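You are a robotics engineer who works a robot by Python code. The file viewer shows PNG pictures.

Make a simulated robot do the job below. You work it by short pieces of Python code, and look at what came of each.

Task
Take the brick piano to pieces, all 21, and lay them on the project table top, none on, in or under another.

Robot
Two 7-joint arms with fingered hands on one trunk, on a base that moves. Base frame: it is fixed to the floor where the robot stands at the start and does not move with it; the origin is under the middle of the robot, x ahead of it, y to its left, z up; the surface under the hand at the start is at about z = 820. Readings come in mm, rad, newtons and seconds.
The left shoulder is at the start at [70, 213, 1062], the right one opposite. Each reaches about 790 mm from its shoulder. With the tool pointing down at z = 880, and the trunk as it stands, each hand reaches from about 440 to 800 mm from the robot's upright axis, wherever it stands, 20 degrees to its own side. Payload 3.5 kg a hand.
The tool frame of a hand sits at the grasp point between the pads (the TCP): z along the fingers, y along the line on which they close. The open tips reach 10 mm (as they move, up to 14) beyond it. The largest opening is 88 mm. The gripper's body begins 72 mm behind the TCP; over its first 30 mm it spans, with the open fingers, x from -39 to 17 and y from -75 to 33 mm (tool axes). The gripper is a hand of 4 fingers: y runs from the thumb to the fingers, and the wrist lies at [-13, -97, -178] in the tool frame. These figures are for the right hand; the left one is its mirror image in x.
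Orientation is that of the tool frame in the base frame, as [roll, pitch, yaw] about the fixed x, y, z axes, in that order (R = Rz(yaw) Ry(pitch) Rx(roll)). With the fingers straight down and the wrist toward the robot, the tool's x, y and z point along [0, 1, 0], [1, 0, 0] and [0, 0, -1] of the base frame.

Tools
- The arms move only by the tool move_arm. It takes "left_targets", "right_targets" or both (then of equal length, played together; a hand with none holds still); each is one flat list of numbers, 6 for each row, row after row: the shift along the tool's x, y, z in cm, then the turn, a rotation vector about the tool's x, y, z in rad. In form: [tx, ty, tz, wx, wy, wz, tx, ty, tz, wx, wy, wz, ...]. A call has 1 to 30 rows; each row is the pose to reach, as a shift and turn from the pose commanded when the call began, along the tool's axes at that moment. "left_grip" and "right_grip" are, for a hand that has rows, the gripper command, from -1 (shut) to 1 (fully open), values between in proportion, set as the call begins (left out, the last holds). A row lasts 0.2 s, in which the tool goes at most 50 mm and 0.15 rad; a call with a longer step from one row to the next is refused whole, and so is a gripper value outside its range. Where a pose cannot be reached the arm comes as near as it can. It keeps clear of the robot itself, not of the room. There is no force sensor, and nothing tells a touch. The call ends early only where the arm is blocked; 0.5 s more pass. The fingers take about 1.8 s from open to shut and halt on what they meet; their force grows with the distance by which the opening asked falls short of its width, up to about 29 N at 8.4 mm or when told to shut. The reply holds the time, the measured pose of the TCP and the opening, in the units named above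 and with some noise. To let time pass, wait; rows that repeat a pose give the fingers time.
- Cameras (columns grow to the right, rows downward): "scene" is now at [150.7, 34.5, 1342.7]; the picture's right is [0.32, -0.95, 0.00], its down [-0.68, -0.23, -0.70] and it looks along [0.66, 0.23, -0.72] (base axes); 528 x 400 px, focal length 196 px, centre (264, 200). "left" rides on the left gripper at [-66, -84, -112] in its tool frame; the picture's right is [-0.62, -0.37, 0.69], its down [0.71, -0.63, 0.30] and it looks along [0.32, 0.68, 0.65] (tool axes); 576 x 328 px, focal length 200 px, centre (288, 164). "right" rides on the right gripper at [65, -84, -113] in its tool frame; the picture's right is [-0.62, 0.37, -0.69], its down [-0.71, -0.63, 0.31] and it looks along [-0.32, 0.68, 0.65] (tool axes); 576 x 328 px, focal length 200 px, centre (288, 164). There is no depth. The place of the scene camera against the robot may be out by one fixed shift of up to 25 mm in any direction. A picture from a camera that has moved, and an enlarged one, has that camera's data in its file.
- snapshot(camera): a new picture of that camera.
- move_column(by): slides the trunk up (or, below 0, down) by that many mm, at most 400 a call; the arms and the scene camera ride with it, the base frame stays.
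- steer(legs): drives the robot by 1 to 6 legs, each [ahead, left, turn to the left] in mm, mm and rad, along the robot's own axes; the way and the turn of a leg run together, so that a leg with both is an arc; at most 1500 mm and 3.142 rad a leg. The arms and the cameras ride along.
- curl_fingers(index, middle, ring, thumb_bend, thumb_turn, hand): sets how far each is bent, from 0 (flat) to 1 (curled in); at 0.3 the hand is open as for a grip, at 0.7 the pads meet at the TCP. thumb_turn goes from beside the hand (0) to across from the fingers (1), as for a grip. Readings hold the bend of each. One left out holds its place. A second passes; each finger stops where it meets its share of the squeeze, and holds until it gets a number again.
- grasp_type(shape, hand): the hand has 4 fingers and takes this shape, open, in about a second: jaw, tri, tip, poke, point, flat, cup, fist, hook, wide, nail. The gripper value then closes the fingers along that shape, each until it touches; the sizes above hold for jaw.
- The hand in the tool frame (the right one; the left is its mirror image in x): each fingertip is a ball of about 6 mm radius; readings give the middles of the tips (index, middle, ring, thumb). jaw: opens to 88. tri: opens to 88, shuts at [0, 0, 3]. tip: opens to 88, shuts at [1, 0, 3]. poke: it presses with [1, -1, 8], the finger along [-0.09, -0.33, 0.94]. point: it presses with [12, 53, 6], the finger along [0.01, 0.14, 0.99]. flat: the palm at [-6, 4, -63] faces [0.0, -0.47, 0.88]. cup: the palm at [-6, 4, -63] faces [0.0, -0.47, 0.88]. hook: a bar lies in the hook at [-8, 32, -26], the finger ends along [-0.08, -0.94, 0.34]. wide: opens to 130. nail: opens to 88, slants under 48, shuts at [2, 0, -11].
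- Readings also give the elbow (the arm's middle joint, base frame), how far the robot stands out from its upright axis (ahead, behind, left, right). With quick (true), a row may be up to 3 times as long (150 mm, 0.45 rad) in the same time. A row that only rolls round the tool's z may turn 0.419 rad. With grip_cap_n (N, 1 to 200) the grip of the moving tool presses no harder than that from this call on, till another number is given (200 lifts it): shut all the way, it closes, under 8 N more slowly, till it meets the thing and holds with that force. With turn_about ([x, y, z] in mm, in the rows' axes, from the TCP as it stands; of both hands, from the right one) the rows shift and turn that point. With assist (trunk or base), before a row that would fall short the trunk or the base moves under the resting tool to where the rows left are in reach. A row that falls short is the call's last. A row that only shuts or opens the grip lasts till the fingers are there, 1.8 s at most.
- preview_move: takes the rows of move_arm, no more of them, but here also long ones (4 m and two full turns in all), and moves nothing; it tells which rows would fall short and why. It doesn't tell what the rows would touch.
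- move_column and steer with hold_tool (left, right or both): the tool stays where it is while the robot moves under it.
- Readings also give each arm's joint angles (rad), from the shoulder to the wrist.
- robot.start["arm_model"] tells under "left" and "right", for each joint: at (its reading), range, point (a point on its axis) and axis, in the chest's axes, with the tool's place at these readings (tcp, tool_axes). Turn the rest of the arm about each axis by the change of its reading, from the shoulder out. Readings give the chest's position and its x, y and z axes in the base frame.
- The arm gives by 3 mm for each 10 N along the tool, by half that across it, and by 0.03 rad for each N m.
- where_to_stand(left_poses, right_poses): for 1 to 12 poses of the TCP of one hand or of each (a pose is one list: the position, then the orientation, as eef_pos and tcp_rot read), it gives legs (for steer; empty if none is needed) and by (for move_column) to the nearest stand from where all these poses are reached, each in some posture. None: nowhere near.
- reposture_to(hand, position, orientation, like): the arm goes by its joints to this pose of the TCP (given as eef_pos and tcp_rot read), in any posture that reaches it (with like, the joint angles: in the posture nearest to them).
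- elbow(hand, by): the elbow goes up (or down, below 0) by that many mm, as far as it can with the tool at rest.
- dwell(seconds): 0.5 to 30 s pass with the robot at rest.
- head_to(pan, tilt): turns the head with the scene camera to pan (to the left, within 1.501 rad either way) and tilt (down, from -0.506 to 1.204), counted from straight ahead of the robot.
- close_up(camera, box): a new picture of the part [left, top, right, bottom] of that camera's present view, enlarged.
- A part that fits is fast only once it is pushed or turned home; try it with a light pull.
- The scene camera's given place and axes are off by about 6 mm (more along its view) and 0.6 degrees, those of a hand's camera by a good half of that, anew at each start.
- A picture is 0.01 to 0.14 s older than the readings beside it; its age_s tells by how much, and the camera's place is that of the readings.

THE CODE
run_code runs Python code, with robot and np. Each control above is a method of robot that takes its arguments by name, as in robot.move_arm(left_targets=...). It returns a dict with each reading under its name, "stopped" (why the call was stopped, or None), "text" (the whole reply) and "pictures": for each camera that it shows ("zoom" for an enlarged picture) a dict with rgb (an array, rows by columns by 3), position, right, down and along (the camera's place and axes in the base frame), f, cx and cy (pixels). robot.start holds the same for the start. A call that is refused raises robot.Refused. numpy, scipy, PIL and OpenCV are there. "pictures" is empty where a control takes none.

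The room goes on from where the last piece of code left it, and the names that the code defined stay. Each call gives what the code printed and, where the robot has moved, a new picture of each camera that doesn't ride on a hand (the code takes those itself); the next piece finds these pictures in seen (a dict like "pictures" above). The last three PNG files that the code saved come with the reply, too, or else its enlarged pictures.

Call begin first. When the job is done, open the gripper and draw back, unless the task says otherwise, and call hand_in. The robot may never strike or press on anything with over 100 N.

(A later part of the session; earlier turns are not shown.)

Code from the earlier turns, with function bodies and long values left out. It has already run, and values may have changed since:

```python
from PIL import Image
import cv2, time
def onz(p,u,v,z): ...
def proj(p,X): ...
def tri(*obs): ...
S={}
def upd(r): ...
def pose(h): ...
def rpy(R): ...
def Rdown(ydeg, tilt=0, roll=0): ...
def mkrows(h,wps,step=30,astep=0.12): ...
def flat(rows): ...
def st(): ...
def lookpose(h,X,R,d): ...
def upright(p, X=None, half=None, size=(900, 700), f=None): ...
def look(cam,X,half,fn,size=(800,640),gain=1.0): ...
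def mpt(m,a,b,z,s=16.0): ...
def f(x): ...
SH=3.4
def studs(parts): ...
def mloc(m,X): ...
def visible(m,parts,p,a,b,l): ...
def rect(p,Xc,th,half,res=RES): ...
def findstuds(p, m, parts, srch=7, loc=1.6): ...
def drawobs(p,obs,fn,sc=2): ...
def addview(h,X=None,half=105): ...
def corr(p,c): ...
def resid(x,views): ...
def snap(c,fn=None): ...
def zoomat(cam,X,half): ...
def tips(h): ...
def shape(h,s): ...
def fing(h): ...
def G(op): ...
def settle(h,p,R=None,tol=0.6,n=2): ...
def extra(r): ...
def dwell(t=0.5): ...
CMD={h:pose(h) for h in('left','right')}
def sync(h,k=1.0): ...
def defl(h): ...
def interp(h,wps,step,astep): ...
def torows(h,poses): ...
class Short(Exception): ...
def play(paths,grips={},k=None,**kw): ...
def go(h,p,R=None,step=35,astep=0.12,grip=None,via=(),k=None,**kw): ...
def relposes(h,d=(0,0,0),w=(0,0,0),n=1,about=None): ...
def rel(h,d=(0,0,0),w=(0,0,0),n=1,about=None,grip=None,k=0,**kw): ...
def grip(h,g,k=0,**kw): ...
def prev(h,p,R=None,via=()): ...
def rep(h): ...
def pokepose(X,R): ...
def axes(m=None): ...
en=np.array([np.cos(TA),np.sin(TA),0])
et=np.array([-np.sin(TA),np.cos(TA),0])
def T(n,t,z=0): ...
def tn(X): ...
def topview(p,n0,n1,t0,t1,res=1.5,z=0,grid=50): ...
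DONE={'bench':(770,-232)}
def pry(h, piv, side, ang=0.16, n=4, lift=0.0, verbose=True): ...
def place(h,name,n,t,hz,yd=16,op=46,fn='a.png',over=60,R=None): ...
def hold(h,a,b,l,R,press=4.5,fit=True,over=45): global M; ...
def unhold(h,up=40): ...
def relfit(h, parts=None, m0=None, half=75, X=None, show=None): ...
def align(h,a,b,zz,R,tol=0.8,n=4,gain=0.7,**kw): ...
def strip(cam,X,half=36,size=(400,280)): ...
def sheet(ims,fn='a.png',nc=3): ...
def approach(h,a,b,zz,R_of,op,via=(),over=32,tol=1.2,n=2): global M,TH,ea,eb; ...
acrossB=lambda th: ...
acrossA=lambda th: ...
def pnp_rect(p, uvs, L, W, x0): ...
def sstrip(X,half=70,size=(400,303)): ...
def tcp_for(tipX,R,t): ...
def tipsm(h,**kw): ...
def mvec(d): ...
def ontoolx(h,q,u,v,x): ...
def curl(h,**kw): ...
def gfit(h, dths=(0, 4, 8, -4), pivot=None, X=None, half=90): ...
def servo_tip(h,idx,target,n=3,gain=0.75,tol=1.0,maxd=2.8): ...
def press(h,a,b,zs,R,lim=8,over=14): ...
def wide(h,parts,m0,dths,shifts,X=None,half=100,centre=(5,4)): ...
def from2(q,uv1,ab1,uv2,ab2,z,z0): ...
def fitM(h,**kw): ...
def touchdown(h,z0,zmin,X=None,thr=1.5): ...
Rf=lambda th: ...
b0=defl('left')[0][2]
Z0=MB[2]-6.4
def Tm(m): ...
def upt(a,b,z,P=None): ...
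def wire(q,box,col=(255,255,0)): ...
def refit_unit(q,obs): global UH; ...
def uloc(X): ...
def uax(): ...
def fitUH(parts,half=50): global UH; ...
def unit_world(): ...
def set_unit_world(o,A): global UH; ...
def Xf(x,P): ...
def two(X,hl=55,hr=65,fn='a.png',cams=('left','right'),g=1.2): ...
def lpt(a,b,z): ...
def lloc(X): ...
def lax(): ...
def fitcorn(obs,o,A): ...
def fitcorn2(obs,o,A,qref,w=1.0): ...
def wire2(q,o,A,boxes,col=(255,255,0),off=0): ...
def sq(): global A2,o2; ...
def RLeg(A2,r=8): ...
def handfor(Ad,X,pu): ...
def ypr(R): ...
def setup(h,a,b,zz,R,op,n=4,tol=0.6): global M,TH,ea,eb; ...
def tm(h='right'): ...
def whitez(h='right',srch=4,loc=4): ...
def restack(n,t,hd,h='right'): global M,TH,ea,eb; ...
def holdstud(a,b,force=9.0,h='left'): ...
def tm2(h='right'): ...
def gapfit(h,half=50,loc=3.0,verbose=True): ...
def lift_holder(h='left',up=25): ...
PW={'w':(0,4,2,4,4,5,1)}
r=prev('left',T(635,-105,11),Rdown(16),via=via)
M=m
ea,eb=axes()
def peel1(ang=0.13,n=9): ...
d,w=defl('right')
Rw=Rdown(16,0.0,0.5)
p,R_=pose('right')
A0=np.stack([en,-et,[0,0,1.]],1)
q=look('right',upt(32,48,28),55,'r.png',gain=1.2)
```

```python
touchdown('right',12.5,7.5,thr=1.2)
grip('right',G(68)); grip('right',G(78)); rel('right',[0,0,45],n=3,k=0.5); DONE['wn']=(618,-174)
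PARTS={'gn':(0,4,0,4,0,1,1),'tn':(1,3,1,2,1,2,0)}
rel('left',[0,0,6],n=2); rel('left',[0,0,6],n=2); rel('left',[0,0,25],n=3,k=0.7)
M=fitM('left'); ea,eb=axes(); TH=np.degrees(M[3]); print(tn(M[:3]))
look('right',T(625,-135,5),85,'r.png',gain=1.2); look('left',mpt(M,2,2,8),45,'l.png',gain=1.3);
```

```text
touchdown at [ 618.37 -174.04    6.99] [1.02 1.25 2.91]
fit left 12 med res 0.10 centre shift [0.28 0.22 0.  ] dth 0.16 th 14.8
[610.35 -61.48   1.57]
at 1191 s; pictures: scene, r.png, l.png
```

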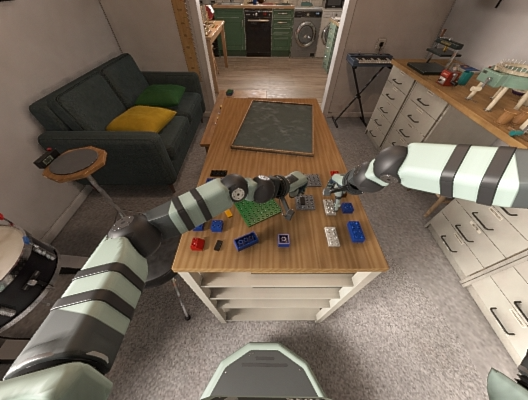

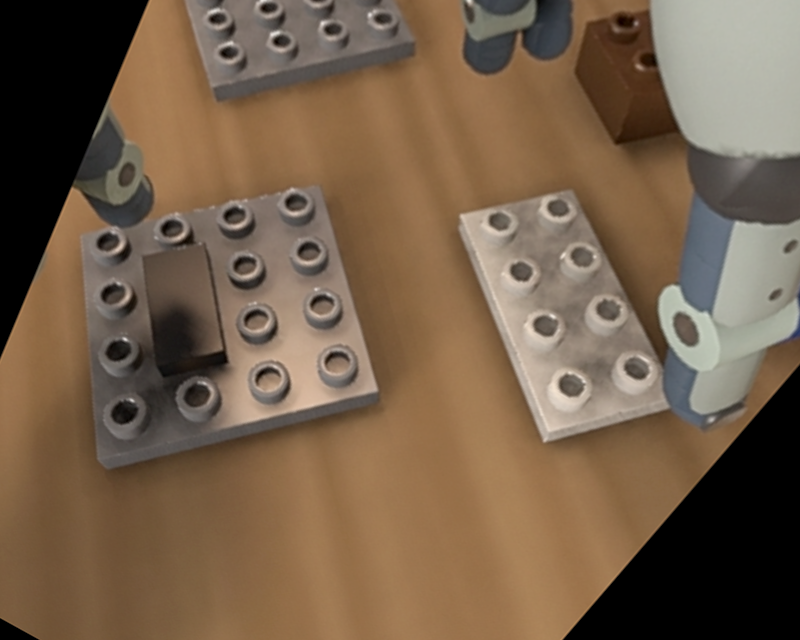

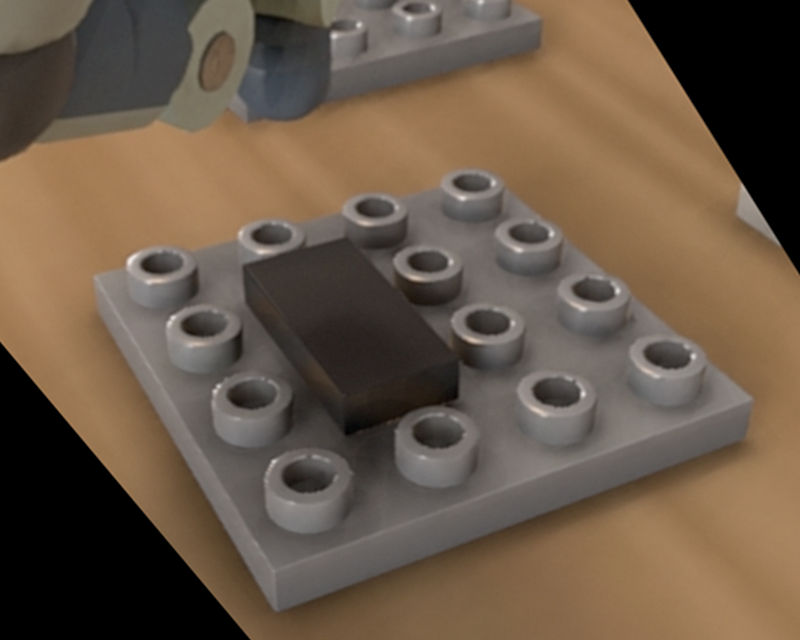

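```python
go('right',T(570,-150,75),Rdown(TH+12,6))
shape('right','point'); rep('right')
RNl=Rdown(TH-90,0)
go('left',mpt(M,2,0.5,55),RNl,via=[(CMD['left'][0]+[0,0,15],None)],astep=0.12); shape('left','nail'); grip('left',G(24),grip_cap_n=200); rep('left')
M=fitM('left'); Ml=M.copy()
prev('left',mpt(M,2,1.5,5),RNl); prev('left',T(712,-55,0),Rdown(TH-90,6),via=[(mpt(M,2,1.5,20),RNl)])
PT=np.array(S['right_fingertips'][0]); RHr=Rdown(TH+12,6); Xh=mpt(M,1,3,12.4)
prev('right',Xh-RHr@PT,RHr,via=[(Xh-RHr@PT+[0,0,30],RHr)])
```

```text
right defl [ 0.1  -0.29 -0.16] rot(mrad) [ 2.  0. -1.] open 0.1 tips [[12.3, 55.2, -1.0], [-8.2, -6.9, -43.5], [-20.8, -7.9, -50.0], [16.1, 28.0, -22.4]]
left defl [ 1.98 -0.13 -0.95] rot(mrad) [-1. -0.  2.] open 24.5 tips [[-2.1, 18.2, -10.2], [7.0, -3.3, -40.1], [20.8, -6.3, -46.3], [-1.9, -19.3, -11.0]]
fit left 14 med res 0.03 centre shift [-1.76  0.5   0.  ] dth 0.21 th 15.0
left hand would fall short: row 2 (row 2: the arm is stretched; short by 17.0 mm and 0.0 rad; the last pose is in reach with the trunk moved by -50.0 mm; with assist the robot looks for a place from which the rows are in reach)
left hand would fall short: row 1, 2, 3 (row 1: the arm is stretched; short by 7.0 mm and 0.0 rad; no clear posture reaches the last pose from here; it does with the base 200.0 mm ahead and 0.0 to the left; with assist the robot looks for a place from which the rows are in reach)
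every row is in reach
at 1200 s; pictures: scene, 2977_zoom.png
```

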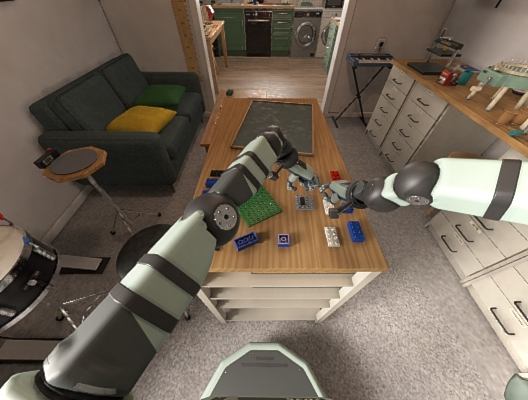

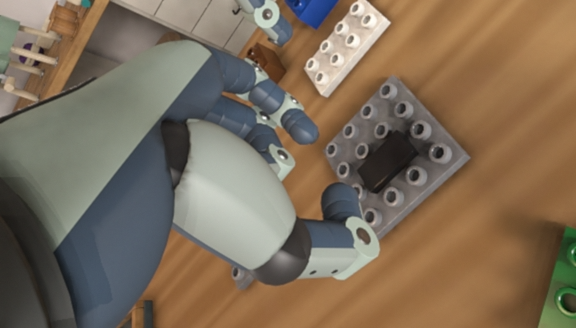

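```python
go('left',T(570,20,85),Rdown(TH-12,6),via=[(T(620,-30,85),Rdown(TH-60,0))],astep=0.13); shape('left','point'); rep('left')
RNr=Rdown(TH+90,0)
go('right',mpt(M,2,2,55),RNr,via=[(T(620,-140,85),Rdown(60,0))],astep=0.13); shape('right','nail'); grip('right',G(24),grip_cap_n=200); rep('right')
M=fitM('right'); Mr=M.copy(); ea,eb=axes(); TH=np.degrees(M[3])
prev('right',mpt(M,2,1.5,3),RNr); prev('right',T(705,-72,-1),Rdown(TH+90,6),via=[(mpt(M,2,1.5,20),Rdown(TH+90,16))]); prev('right',T(705,-72,-1),Rdown(TH+65,6),via=[(mpt(M,2,1.5,20),Rdown(TH+90,16))])
PT=np.array(S['left_fingertips'][0]); RHl=Rdown(TH-15,6); Xh=mpt(M,1,3,12.4)
prev('left',Xh-RHl@PT,RHl,via=[(Xh-RHl@PT+[0,0,30],RHl)])
```

```text
left defl [ 0.35  0.53 -0.24] rot(mrad) [-3.  3.  0.] open 0.1 tips [[-11.5, 55.4, -1.7], [8.2, -6.0, -43.1], [20.5, -8.9, -50.3], [-17.2, 27.6, -23.1]]
right defl [-0.37 -0.14 -0.31] rot(mrad) [ 1.  0. -1.] open 24.4 tips [[1.7, 17.9, -9.8], [-7.2, -2.4, -39.5], [-21.1, -6.0, -46.6], [1.3, -20.4, -11.5]]
fit right 12 med res 0.05 centre shift [-0.19 -0.69  0.  ] dth 0.08 th 15.1
every row is in reach
right hand would fall short: row 4 (row 4: the arm is stretched; short by 18.0 mm and 0.035 rad; no clear posture reaches the last pose from here; it does with the base 100.0 mm ahead and 0.0 to the left; it does with the tool turned by [0.14, -0.506, -0.052] rad about the base axes; with assist the robot looks for a place from which the rows are in reach)
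every row is in reach
every row is in reach
at 1210 s; pictures: scene, 2988_zoom.png
```

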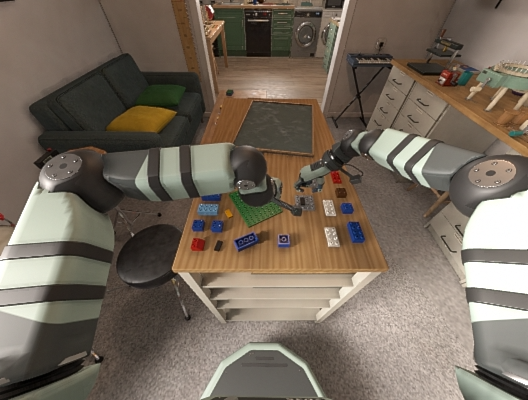

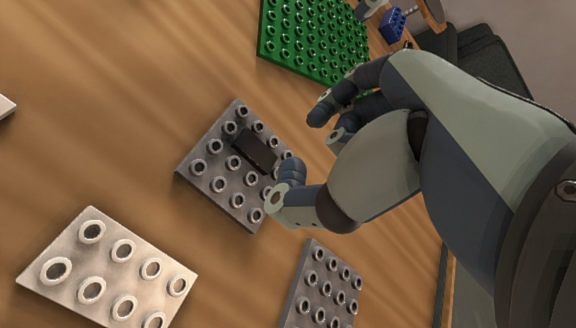

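```python
rel('right',ea*12+[0,0,12],n=2,k=0.7)
go('left',Xh-RHl@PT+[0,0,16],RHl,via=[(Xh-RHl@PT+[0,0,40],RHl)]); dwell(0.5)
for it in range(2):
    r=relfit('left',X=mpt(M,2,2,6),half=60); t=mloc(r[0],tips('left')[0]); print(r[1],t)
    rel('left',mvec([15.3-t[0],48.5-t[1],0])*0.8+[0,0,(19-t[2])*(0.6 if it==0 else 0.8)],n=2); dwell(0.5)
r=relfit('left',X=mpt(M,2,2,6),half=60); print(mloc(r[0],tips('left')[0])); b0=defl('left')[0][2]
for i in range(9):
    rel('left',[0,0,-2.2]); d=defl('left')[0]
    if d[2]-b0>3.6: break
rep('left'); print(mloc(r[0],tips('left')[0]))
qs=two(mpt(M,1.7,2,12),50,50)
```

```text
few studs 4
Traceback (most recent call last):
  File "code211", line 4, in <module>
    r=relfit('left',X=mpt(M,2,2,6),half=60); t=mloc(r[0],tips('left')[0]); print(r[1],t)
                                                    ~^^^
TypeError: 'NoneType' object is not subscriptable
at 1213 s; pictures: scene, 2998_zoom.png
```

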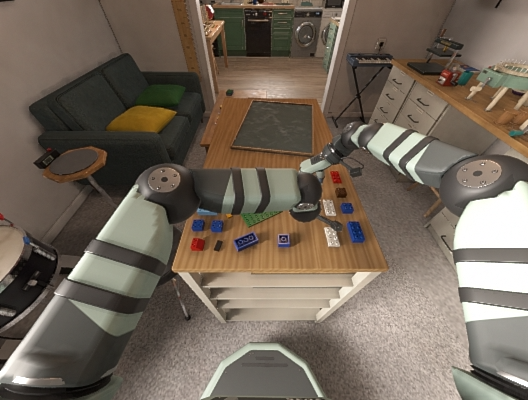

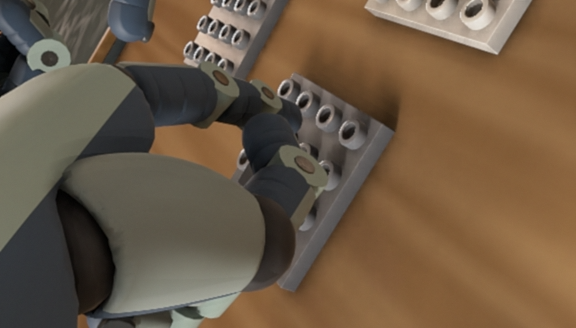

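```python
qs=two(mpt(M,1.5,2.5,15),45,45)
out=[]
for q in qs:
    im=q['rgb'].copy(); x=tips('left')[0]; u,v=proj(q,x); r=6*q['f']/((x-q['position'])@q['along']); cv2.circle(im,(int(u),int(v)),int(r),(0,255,0),1)
    for a,b,l in studs(PARTS):
        u,v=proj(q,mpt(M,a,b,l*6.4+SH)); cv2.drawMarker(im,(int(u),int(v)),(255,255,0),0,8)
    out.append(im)
sheet(out,'a.png',2); print(mloc(M,tips('left')[0]))
```

```text
[14.43 48.87 28.67]
at 1213 s; pictures: a.png
```

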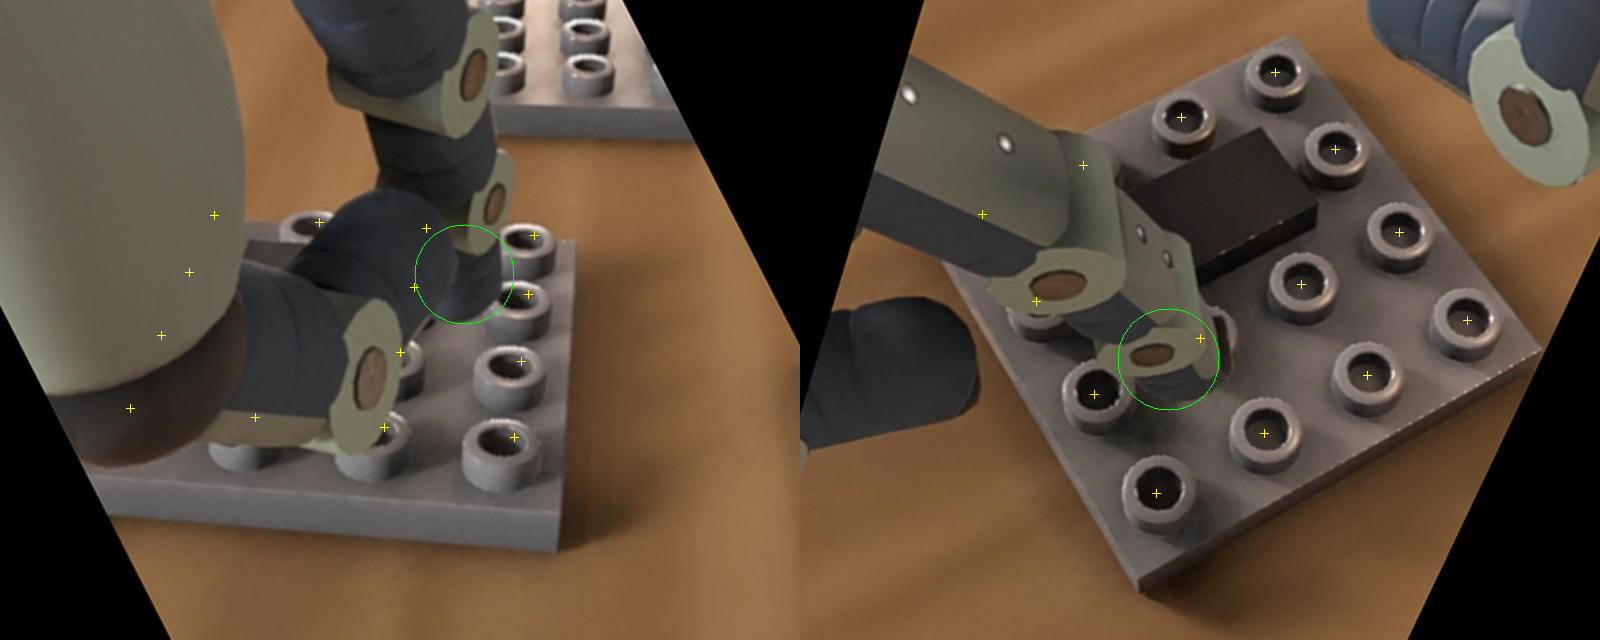

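```python
rel('left',mvec([0.8,-1.0,0])+[0,0,-10],n=3); dwell(0.5); b0=defl('left')[0][2]
for i in range(8):
    rel('left',[0,0,-2.2]); d=defl('left')[0]
    if d[2]-b0>3.4: break
rep('left'); print(mloc(M,tips('left')[0]))
go('right',mpt(M,2,1.5,30),RNr,step=15); dwell(0.5)
r=relfit('right',X=mpt(M,2,2,6),half=55); print(r); 
qs=two(mpt(M,1.7,2,20),50,50)
```

```text
left defl [ 0.51 -0.25  4.02] rot(mrad) [ -6. -17.  -0.] open 0.1 tips [[-12.9, 53.3, -1.0], [8.3, -6.8, -48.2], [20.9, -8.2, -52.5], [-15.2, 25.8, -22.6]]
[16.7  48.86  8.76]
(array([601.14, 107.95, 821.02,   0.26]), 8, np.float64(0.24183598698675723))
at 1220 s; pictures: scene, a.png
```

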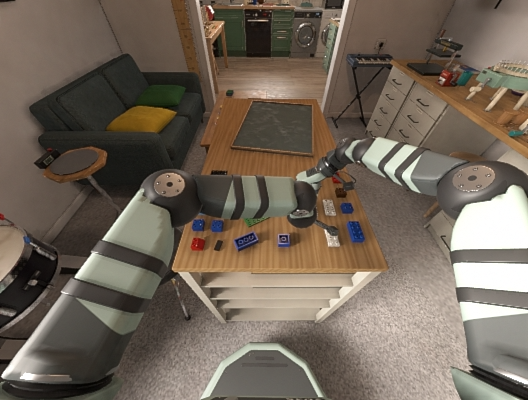

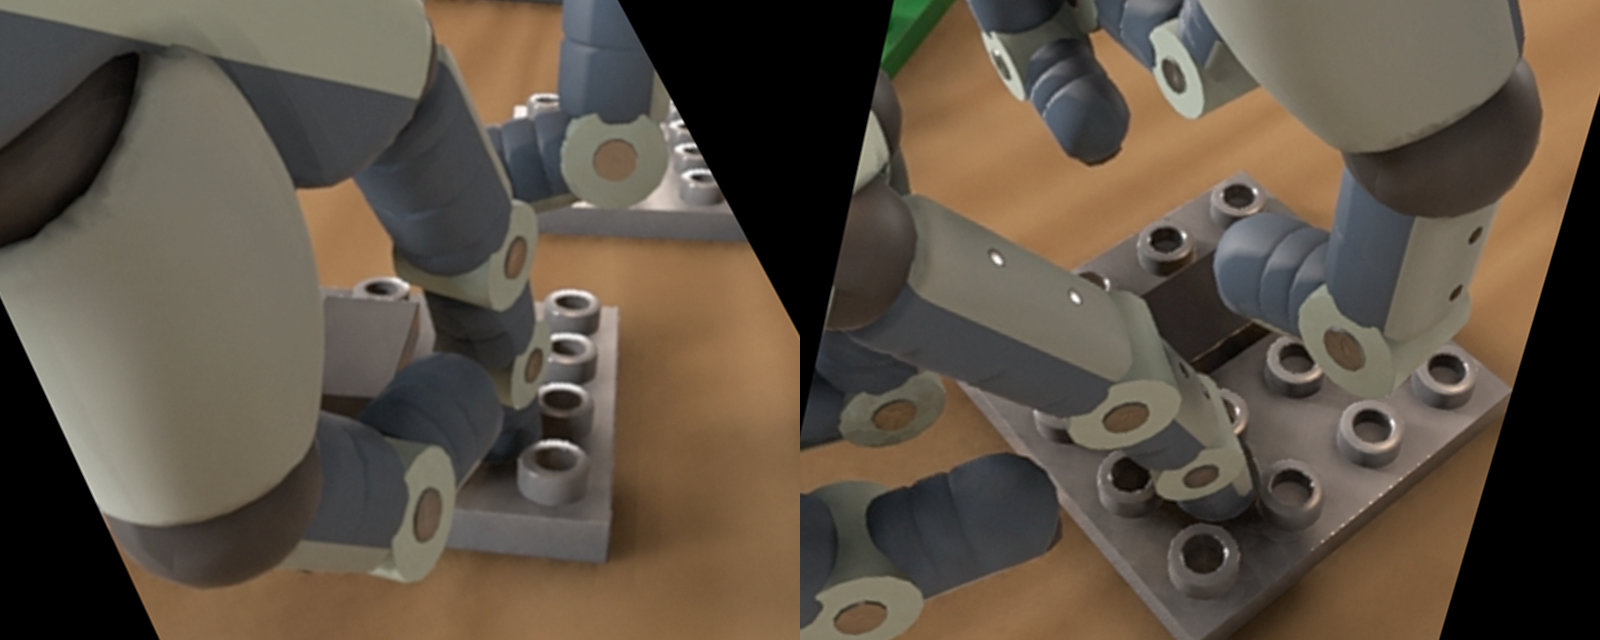

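```python
M=r[0]
def ntips():
    r=relfit('right',X=mpt(M,2,2,6),half=55); m=M if r is None else r[0]; t=tips('right'); return np.array([mloc(m,t[0]),mloc(m,t[3])])
go('right',mpt(M,33.5/16,22.8/16,13),RNr,step=8,k=0); dwell(0.5)
for it in range(3):
    t=ntips(); c=t.mean(0); print(np.round(t,1).tolist(),defl('right')[0])
    if it==2 or (abs(c[0]-32)<0.7 and abs(c[1]-24)<0.8 and it>0): break
    rel('right',mvec([32-c[0],24-c[1],0])*0.7+[0,0,-2],n=2); dwell(0.5)
b0=defl('right')[0][2]
for i in range(7):
    rel('right',[0,0,-1.5]); t=ntips(); print(np.round(t,1).tolist(),defl('right')[0],defl('left')[0][2])
    if defl('right')[0][2]-b0>1.6: break
qs=two(mpt(M,2,1.7,12),35,35)
```

```text
[[33.3, 6.1, 23.1], [33.3, 44.4, 24.9]] [ 0.36 -1.01  0.28]
[[28.8, 4.5, 20.1], [29.0, 42.8, 21.8]] [-0.15  0.46 -0.62]
[[32.6, 6.2, 18.6], [32.6, 44.5, 20.3]] [ 0.3  -1.3  -0.42]
[[34.9, 5.6, 16.3], [35.2, 43.9, 18.0]] [ 2.3  -0.6  -0.72] 3.3202078246398514
few studs 4
[[33.7, 5.2, 15.5], [33.8, 43.5, 17.2]] [ 0.8  -0.8  -0.32] 3.8202078246398514
[[33.2, 4.3, 12.7], [33.4, 42.6, 14.4]] [ 0.6  -0.6   0.68] 3.7202078246399424
[[32.7, 7.3, 12.5], [33.4, 44.3, 14.0]] [ 0.9  -1.9   0.68] 3.7202078246399424
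few studs 4
[[33.4, 6.2, 14.0], [32.9, 42.0, 15.6]] [ 1.1  -1.8   1.78] 3.8202078246398514
at 1227 s; pictures: scene, a.png
```

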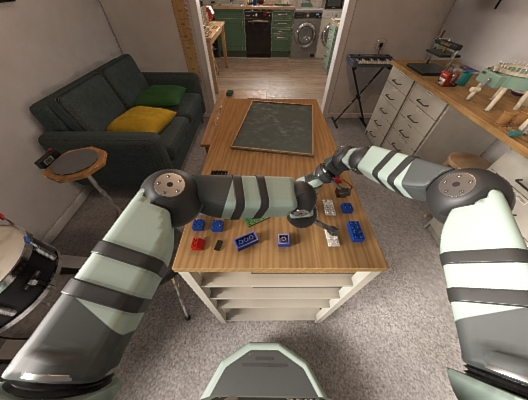

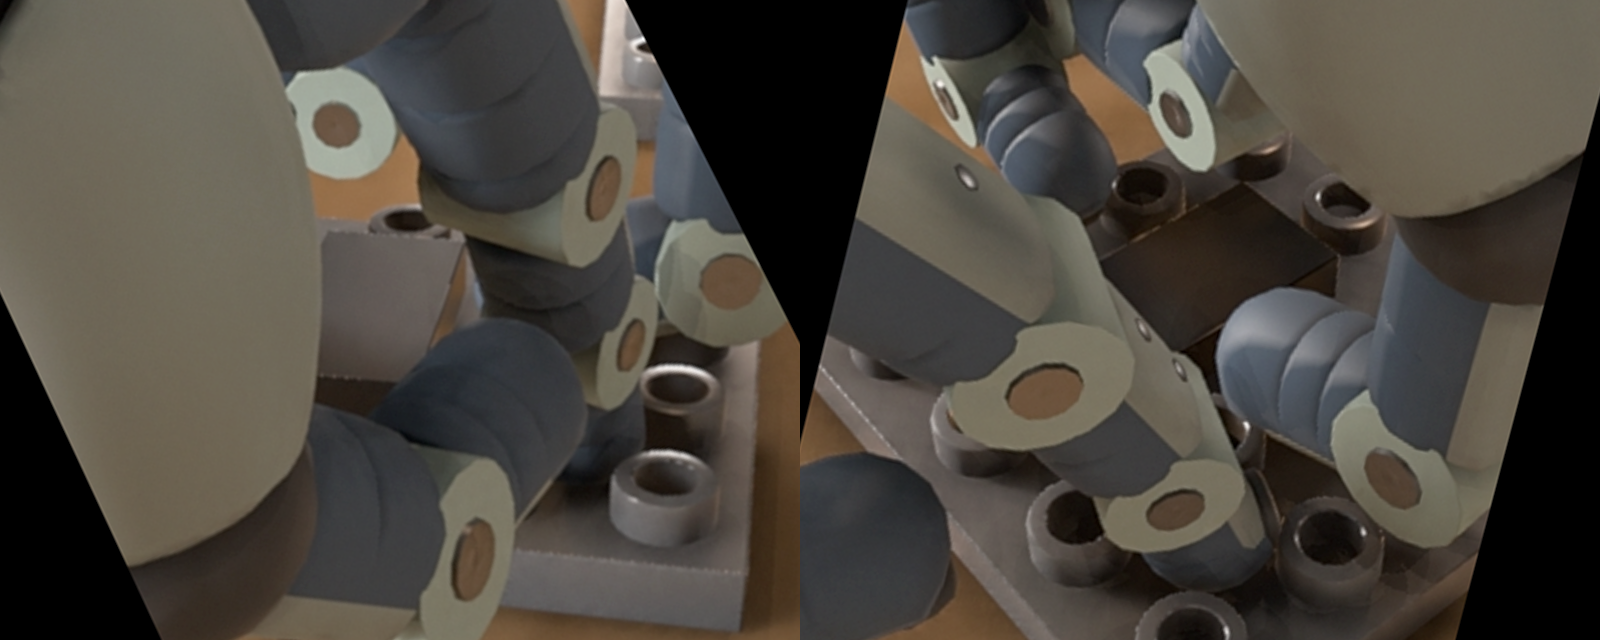

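```python
grip('right',-1,grip_cap_n=12); rep('right'); print(np.round(ntips(),1).tolist(), [np.round(mloc(M,x),1) for x in tips('right')[[0,3]]])
qs=two(mpt(M,2,1.7,12),30,30)
```

```text
right defl [ 0.9  -1.4   1.68] rot(mrad) [ 1. -6. -2.] open 16.2 tips [[1.7, 12.1, -11.3], [-7.2, -2.4, -39.5], [-21.0, -6.4, -46.1], [2.2, -13.8, -12.0]]
[[33.7, 12.4, 14.6], [33.1, 38.3, 15.3]] [array([33.6, 11.6, 14.5]), array([32.9, 37.5, 15.2])]
at 1228 s; pictures: scene, a.png
```

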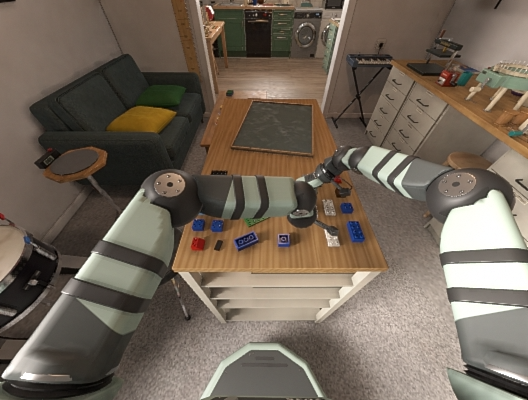

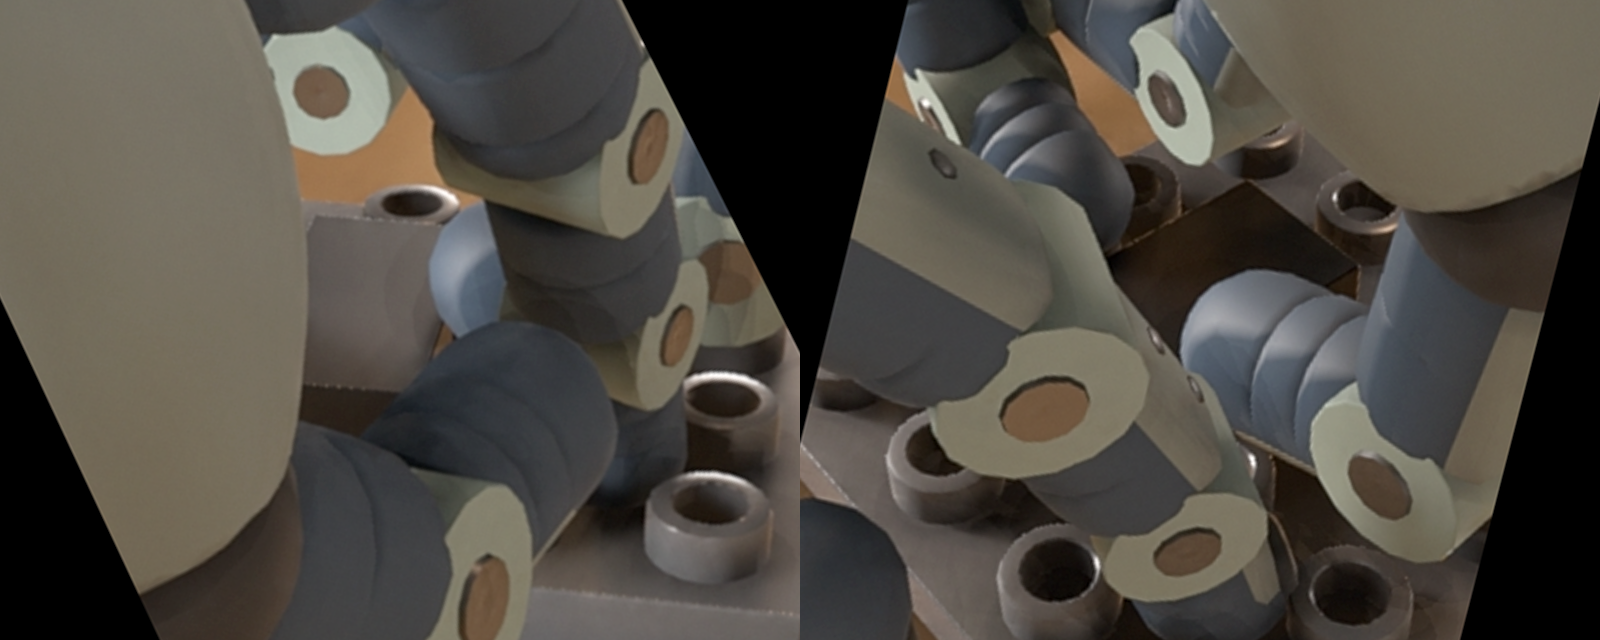

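```python
axn=np.cross(-eb,[0,0,1.]); pivn=mpt(M,2,2,6.4)
rel('right',d=[0,0,3.8],w=axn*0.16,about=pivn,n=5); rep('right'); print([np.round(mloc(M,x),1) for x in tips('right')[[0,3]]],defl('left')[0])
qs=two(mpt(M,2,1.7,12),30,30,g=1.4)
```

```text
right defl [ 0.07 -0.13 -1.16] rot(mrad) [-3.  1. -1.] open 8.9 tips [[1.4, 9.6, -9.0], [-8.0, -2.6, -47.2], [-21.2, -4.2, -52.8], [1.9, -13.4, -12.8]]
[array([33.5, 13.5, 16.2]), array([32.8, 36.8, 16.3])] [ 1.81 -0.45  3.92]
at 1230 s; pictures: scene, a.png
```

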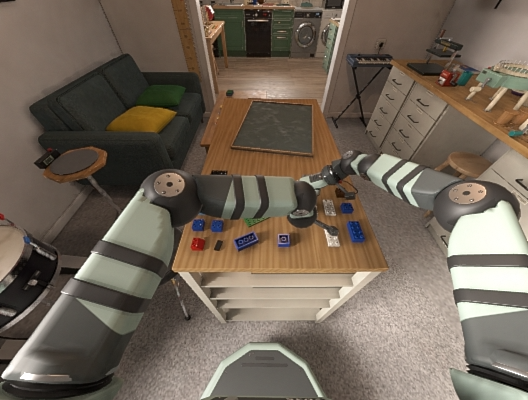

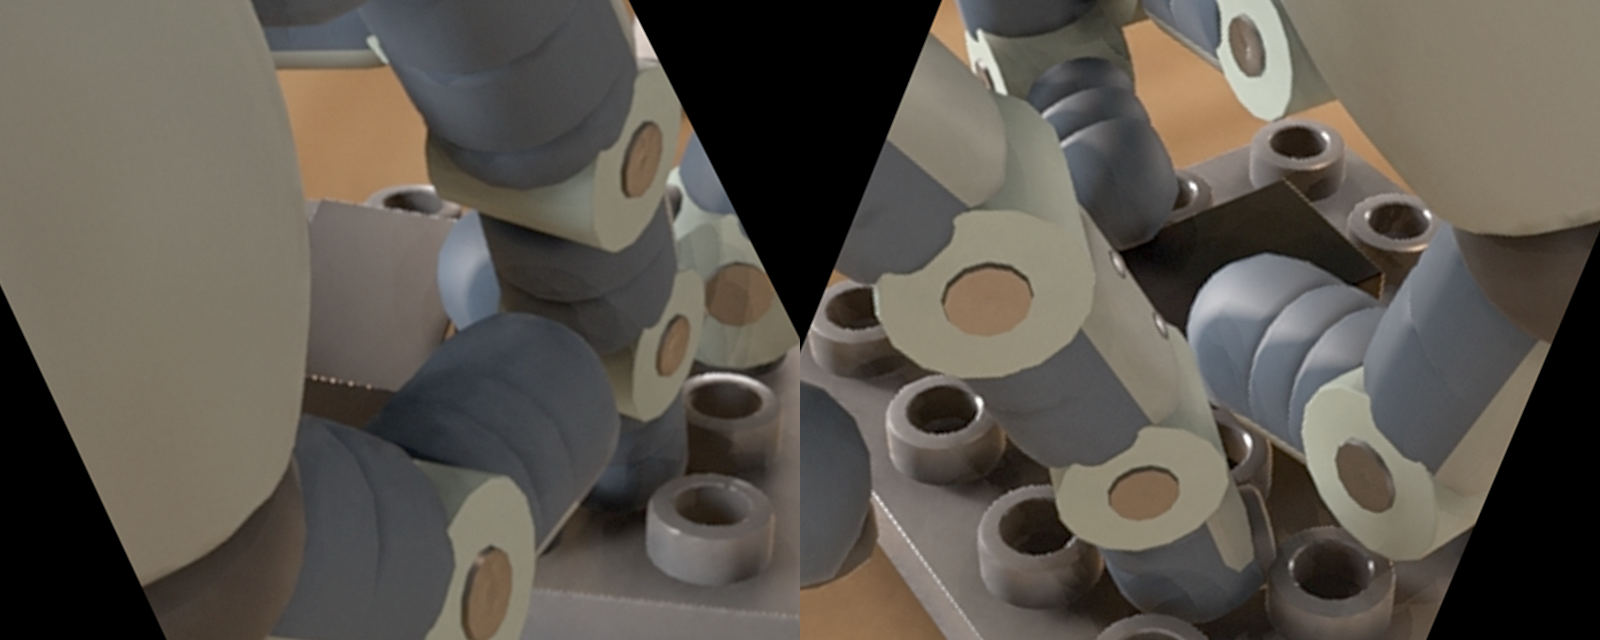

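```python
rel('right',d=[0,0,2.5],w=axn*0.18,about=pivn+[0,0,3],n=5); rep('right'); print([np.round(mloc(M,x),1) for x in tips('right')[[0,3]]],defl('left')[0])
qs=two(mpt(M,2,1.7,12),30,30,g=1.4)
```

```text
right defl [ 0.24 -0.39 -1.08] rot(mrad) [ 0. -7. -2.] open 7.9 tips [[1.4, 9.6, -9.0], [-6.8, -2.0, -49.0], [-21.0, -3.0, -55.3], [0.3, -14.0, -11.2]]
[array([33.5, 15.6, 21.9]), array([34.5, 38.6, 16.2])] [ 2.11 -0.65  3.52]
at 1232 s; pictures: scene, a.png
```

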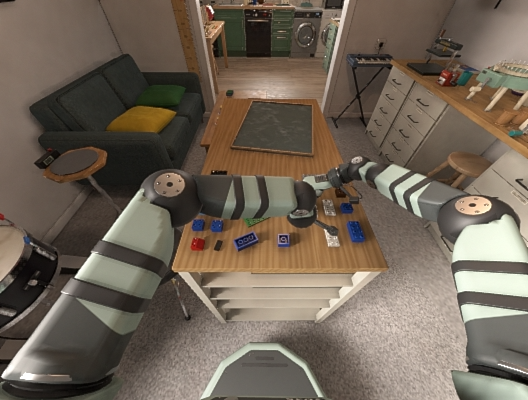

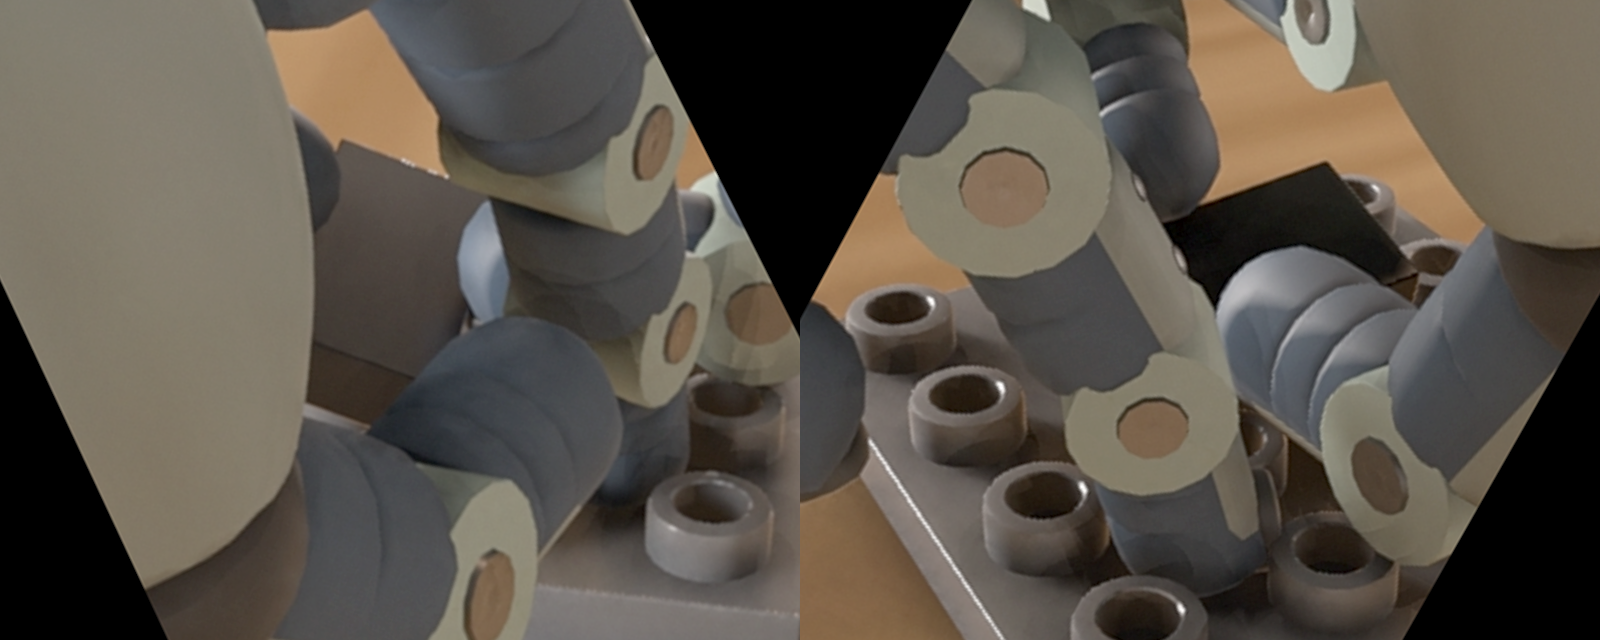

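```python
qs=two(mpt(M,2,2,8),50,50,g=1.4)
out=[]
for q in qs:
    im=(255*(q['rgb']/255.)**(1/1.4)).astype('uint8')
    for a,b,l in studs(PARTS):
        u,v=proj(q,mpt(M,a,b,l*6.4+SH)); cv2.drawMarker(im,(int(u),int(v)),(255,255,0),0,8)
    out.append(im)
sheet(out,'a.png',2); look('scene',mpt(M,2,2,8),50,'s.png',gain=1.4);
```

```text
at 1232 s; pictures: a.png, s.png
```

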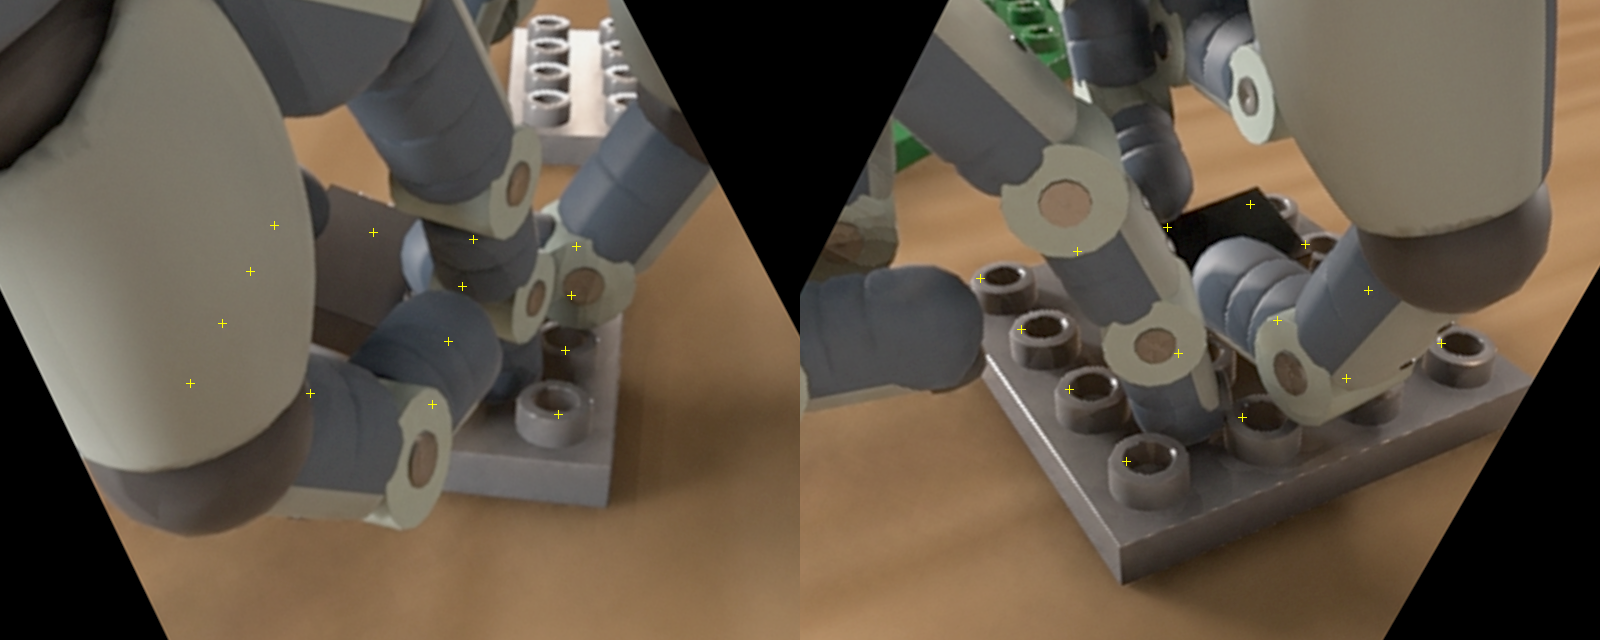

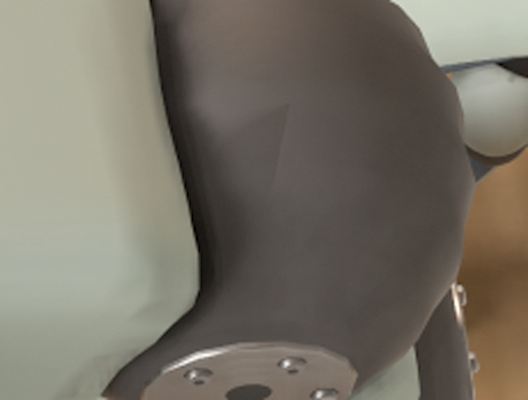

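```python
p0,R0=CMD['right']; Rp=Rdown(TH+62,4); X=T(712,-65,-1.0)
pA=p0+[0,0,4]+eb*0.5; pA2=p0+[0,0,9.5]+eb*1; pB=X.copy(); pB[2]=pA2[2]-1; pC=X+[0,0,4]
r=prev('right',X,Rp,via=[(pA,R0),(pA2,R0),(pB,Rp)])
if 'every' in r['text']:
    go('right',X,Rp,via=[(pA,R0),(pA2,R0),(pB,Rp),(pC,Rp)],step=22,astep=0.14,k=0); rep('right'); rep('left')
    look('right',T(690,-75,5),60,'r.png',gain=1.4)
```

```text
every row is in reach
right defl [-0.43  0.83  1.6 ] rot(mrad) [ 4. -5. -0.] open 8.8 tips [[3.8, 9.3, -10.3], [-6.8, -2.0, -49.0], [-21.0, -3.0, -55.3], [0.3, -14.0, -11.2]]
left defl [ 2.11 -0.45  3.82] rot(mrad) [ -5. -20.   4.] open 0.0 tips [[-11.6, 53.2, 0.8], [8.3, -6.8, -48.2], [20.9, -8.2, -52.5], [-15.2, 25.8, -22.6]]
at 1234 s; pictures: scene, r.png
```

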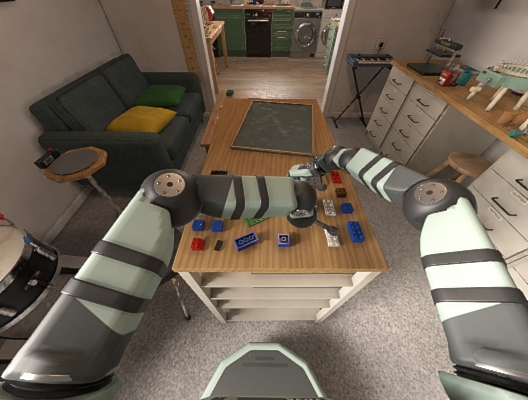

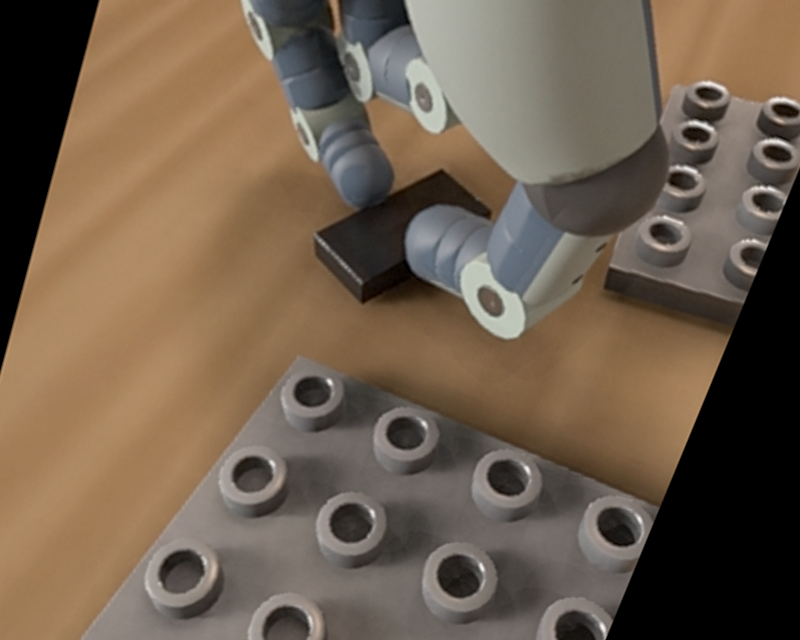

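```python
grip('right',G(28),grip_cap_n=200); dwell(0.5); rel('right',[0,0,12],n=2); rel('right',[0,0,45],n=3,k=0.6); DONE['tn']=(712,-65)
PARTS={'gn':(0,4,0,4,0,1,1)}
rel('left',[0,0,5],n=2); rel('left',[0,0,4],n=2); rel('left',[0,0,4],n=2); dwell(0.7)
i1=strip('right',mpt(M,2,2,5),50,(600,450))
rel('left',[0,0,8],n=2); dwell(0.5); i2=strip('right',T(675,-85,5),80,(600,450)); sheet([i1,i2],'a.png',2)
```

```text
at 1243 s; pictures: scene, a.png
```

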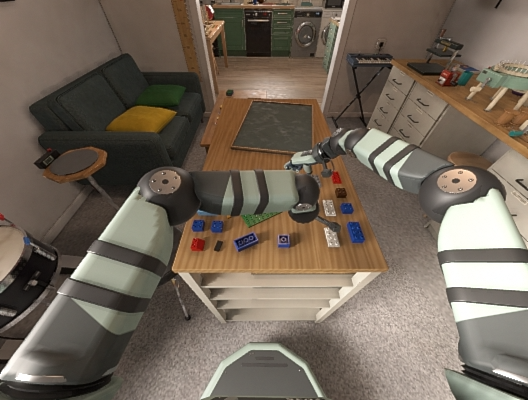

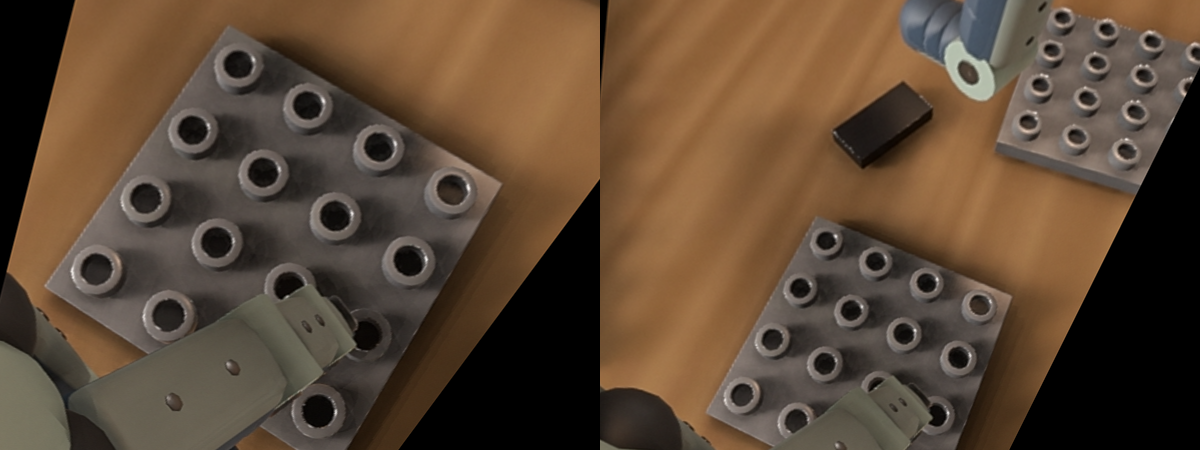

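```python
r=relfit('right',X=mpt(M,2,2,6),half=55); print(r,M, mloc(r[0],tips('left')[0]))
look('left',mpt(M,1.5,2.5,8),50,'l.png',gain=1.3);
```

```text
(array([596.92, 110.06, 820.77,   0.26]), 14, np.float64(0.08788388374034639)) [601.14 107.95 821.02   0.26] [19.6  50.05 23.77]
at 1243 s; pictures: l.png
```

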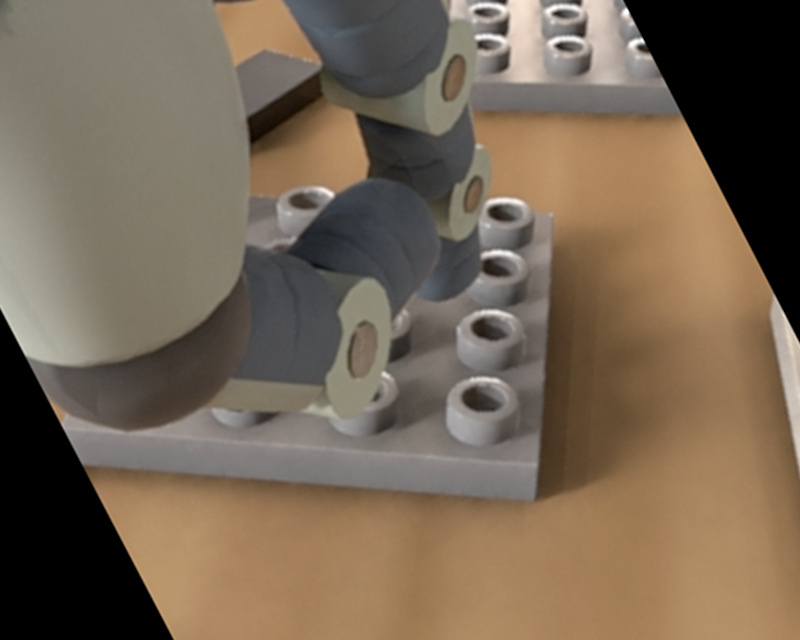

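```python
rel('left',[0,0,70],n=3,k=0.7); rel('right',[0,0,60],n=3,k=0.7)
shape('left','jaw'); shape('right','jaw')
go('right',T(500,-290,200),Rdown(16,10,10),via=[(T(620,-200,170),Rdown(45,5,5))],grip=1)
go('left',T(480,300,200),Rdown(16,10,-10),via=[(T(540,100,190),Rdown(10,8,-5))],grip=1)
z=zoomat('scene',T(610,0,0),250); Image.fromarray(cv2.resize(z['rgb'],(1056,800),interpolation=cv2.INTER_CUBIC)).save('s.png')
Image.fromarray(topview(zoomat('scene',T(610,0,0),290),390,880,-300,300,res=1.8,grid=0)).save('t.png')
```

```text
at 1254 s; pictures: scene, s.png, t.png
```

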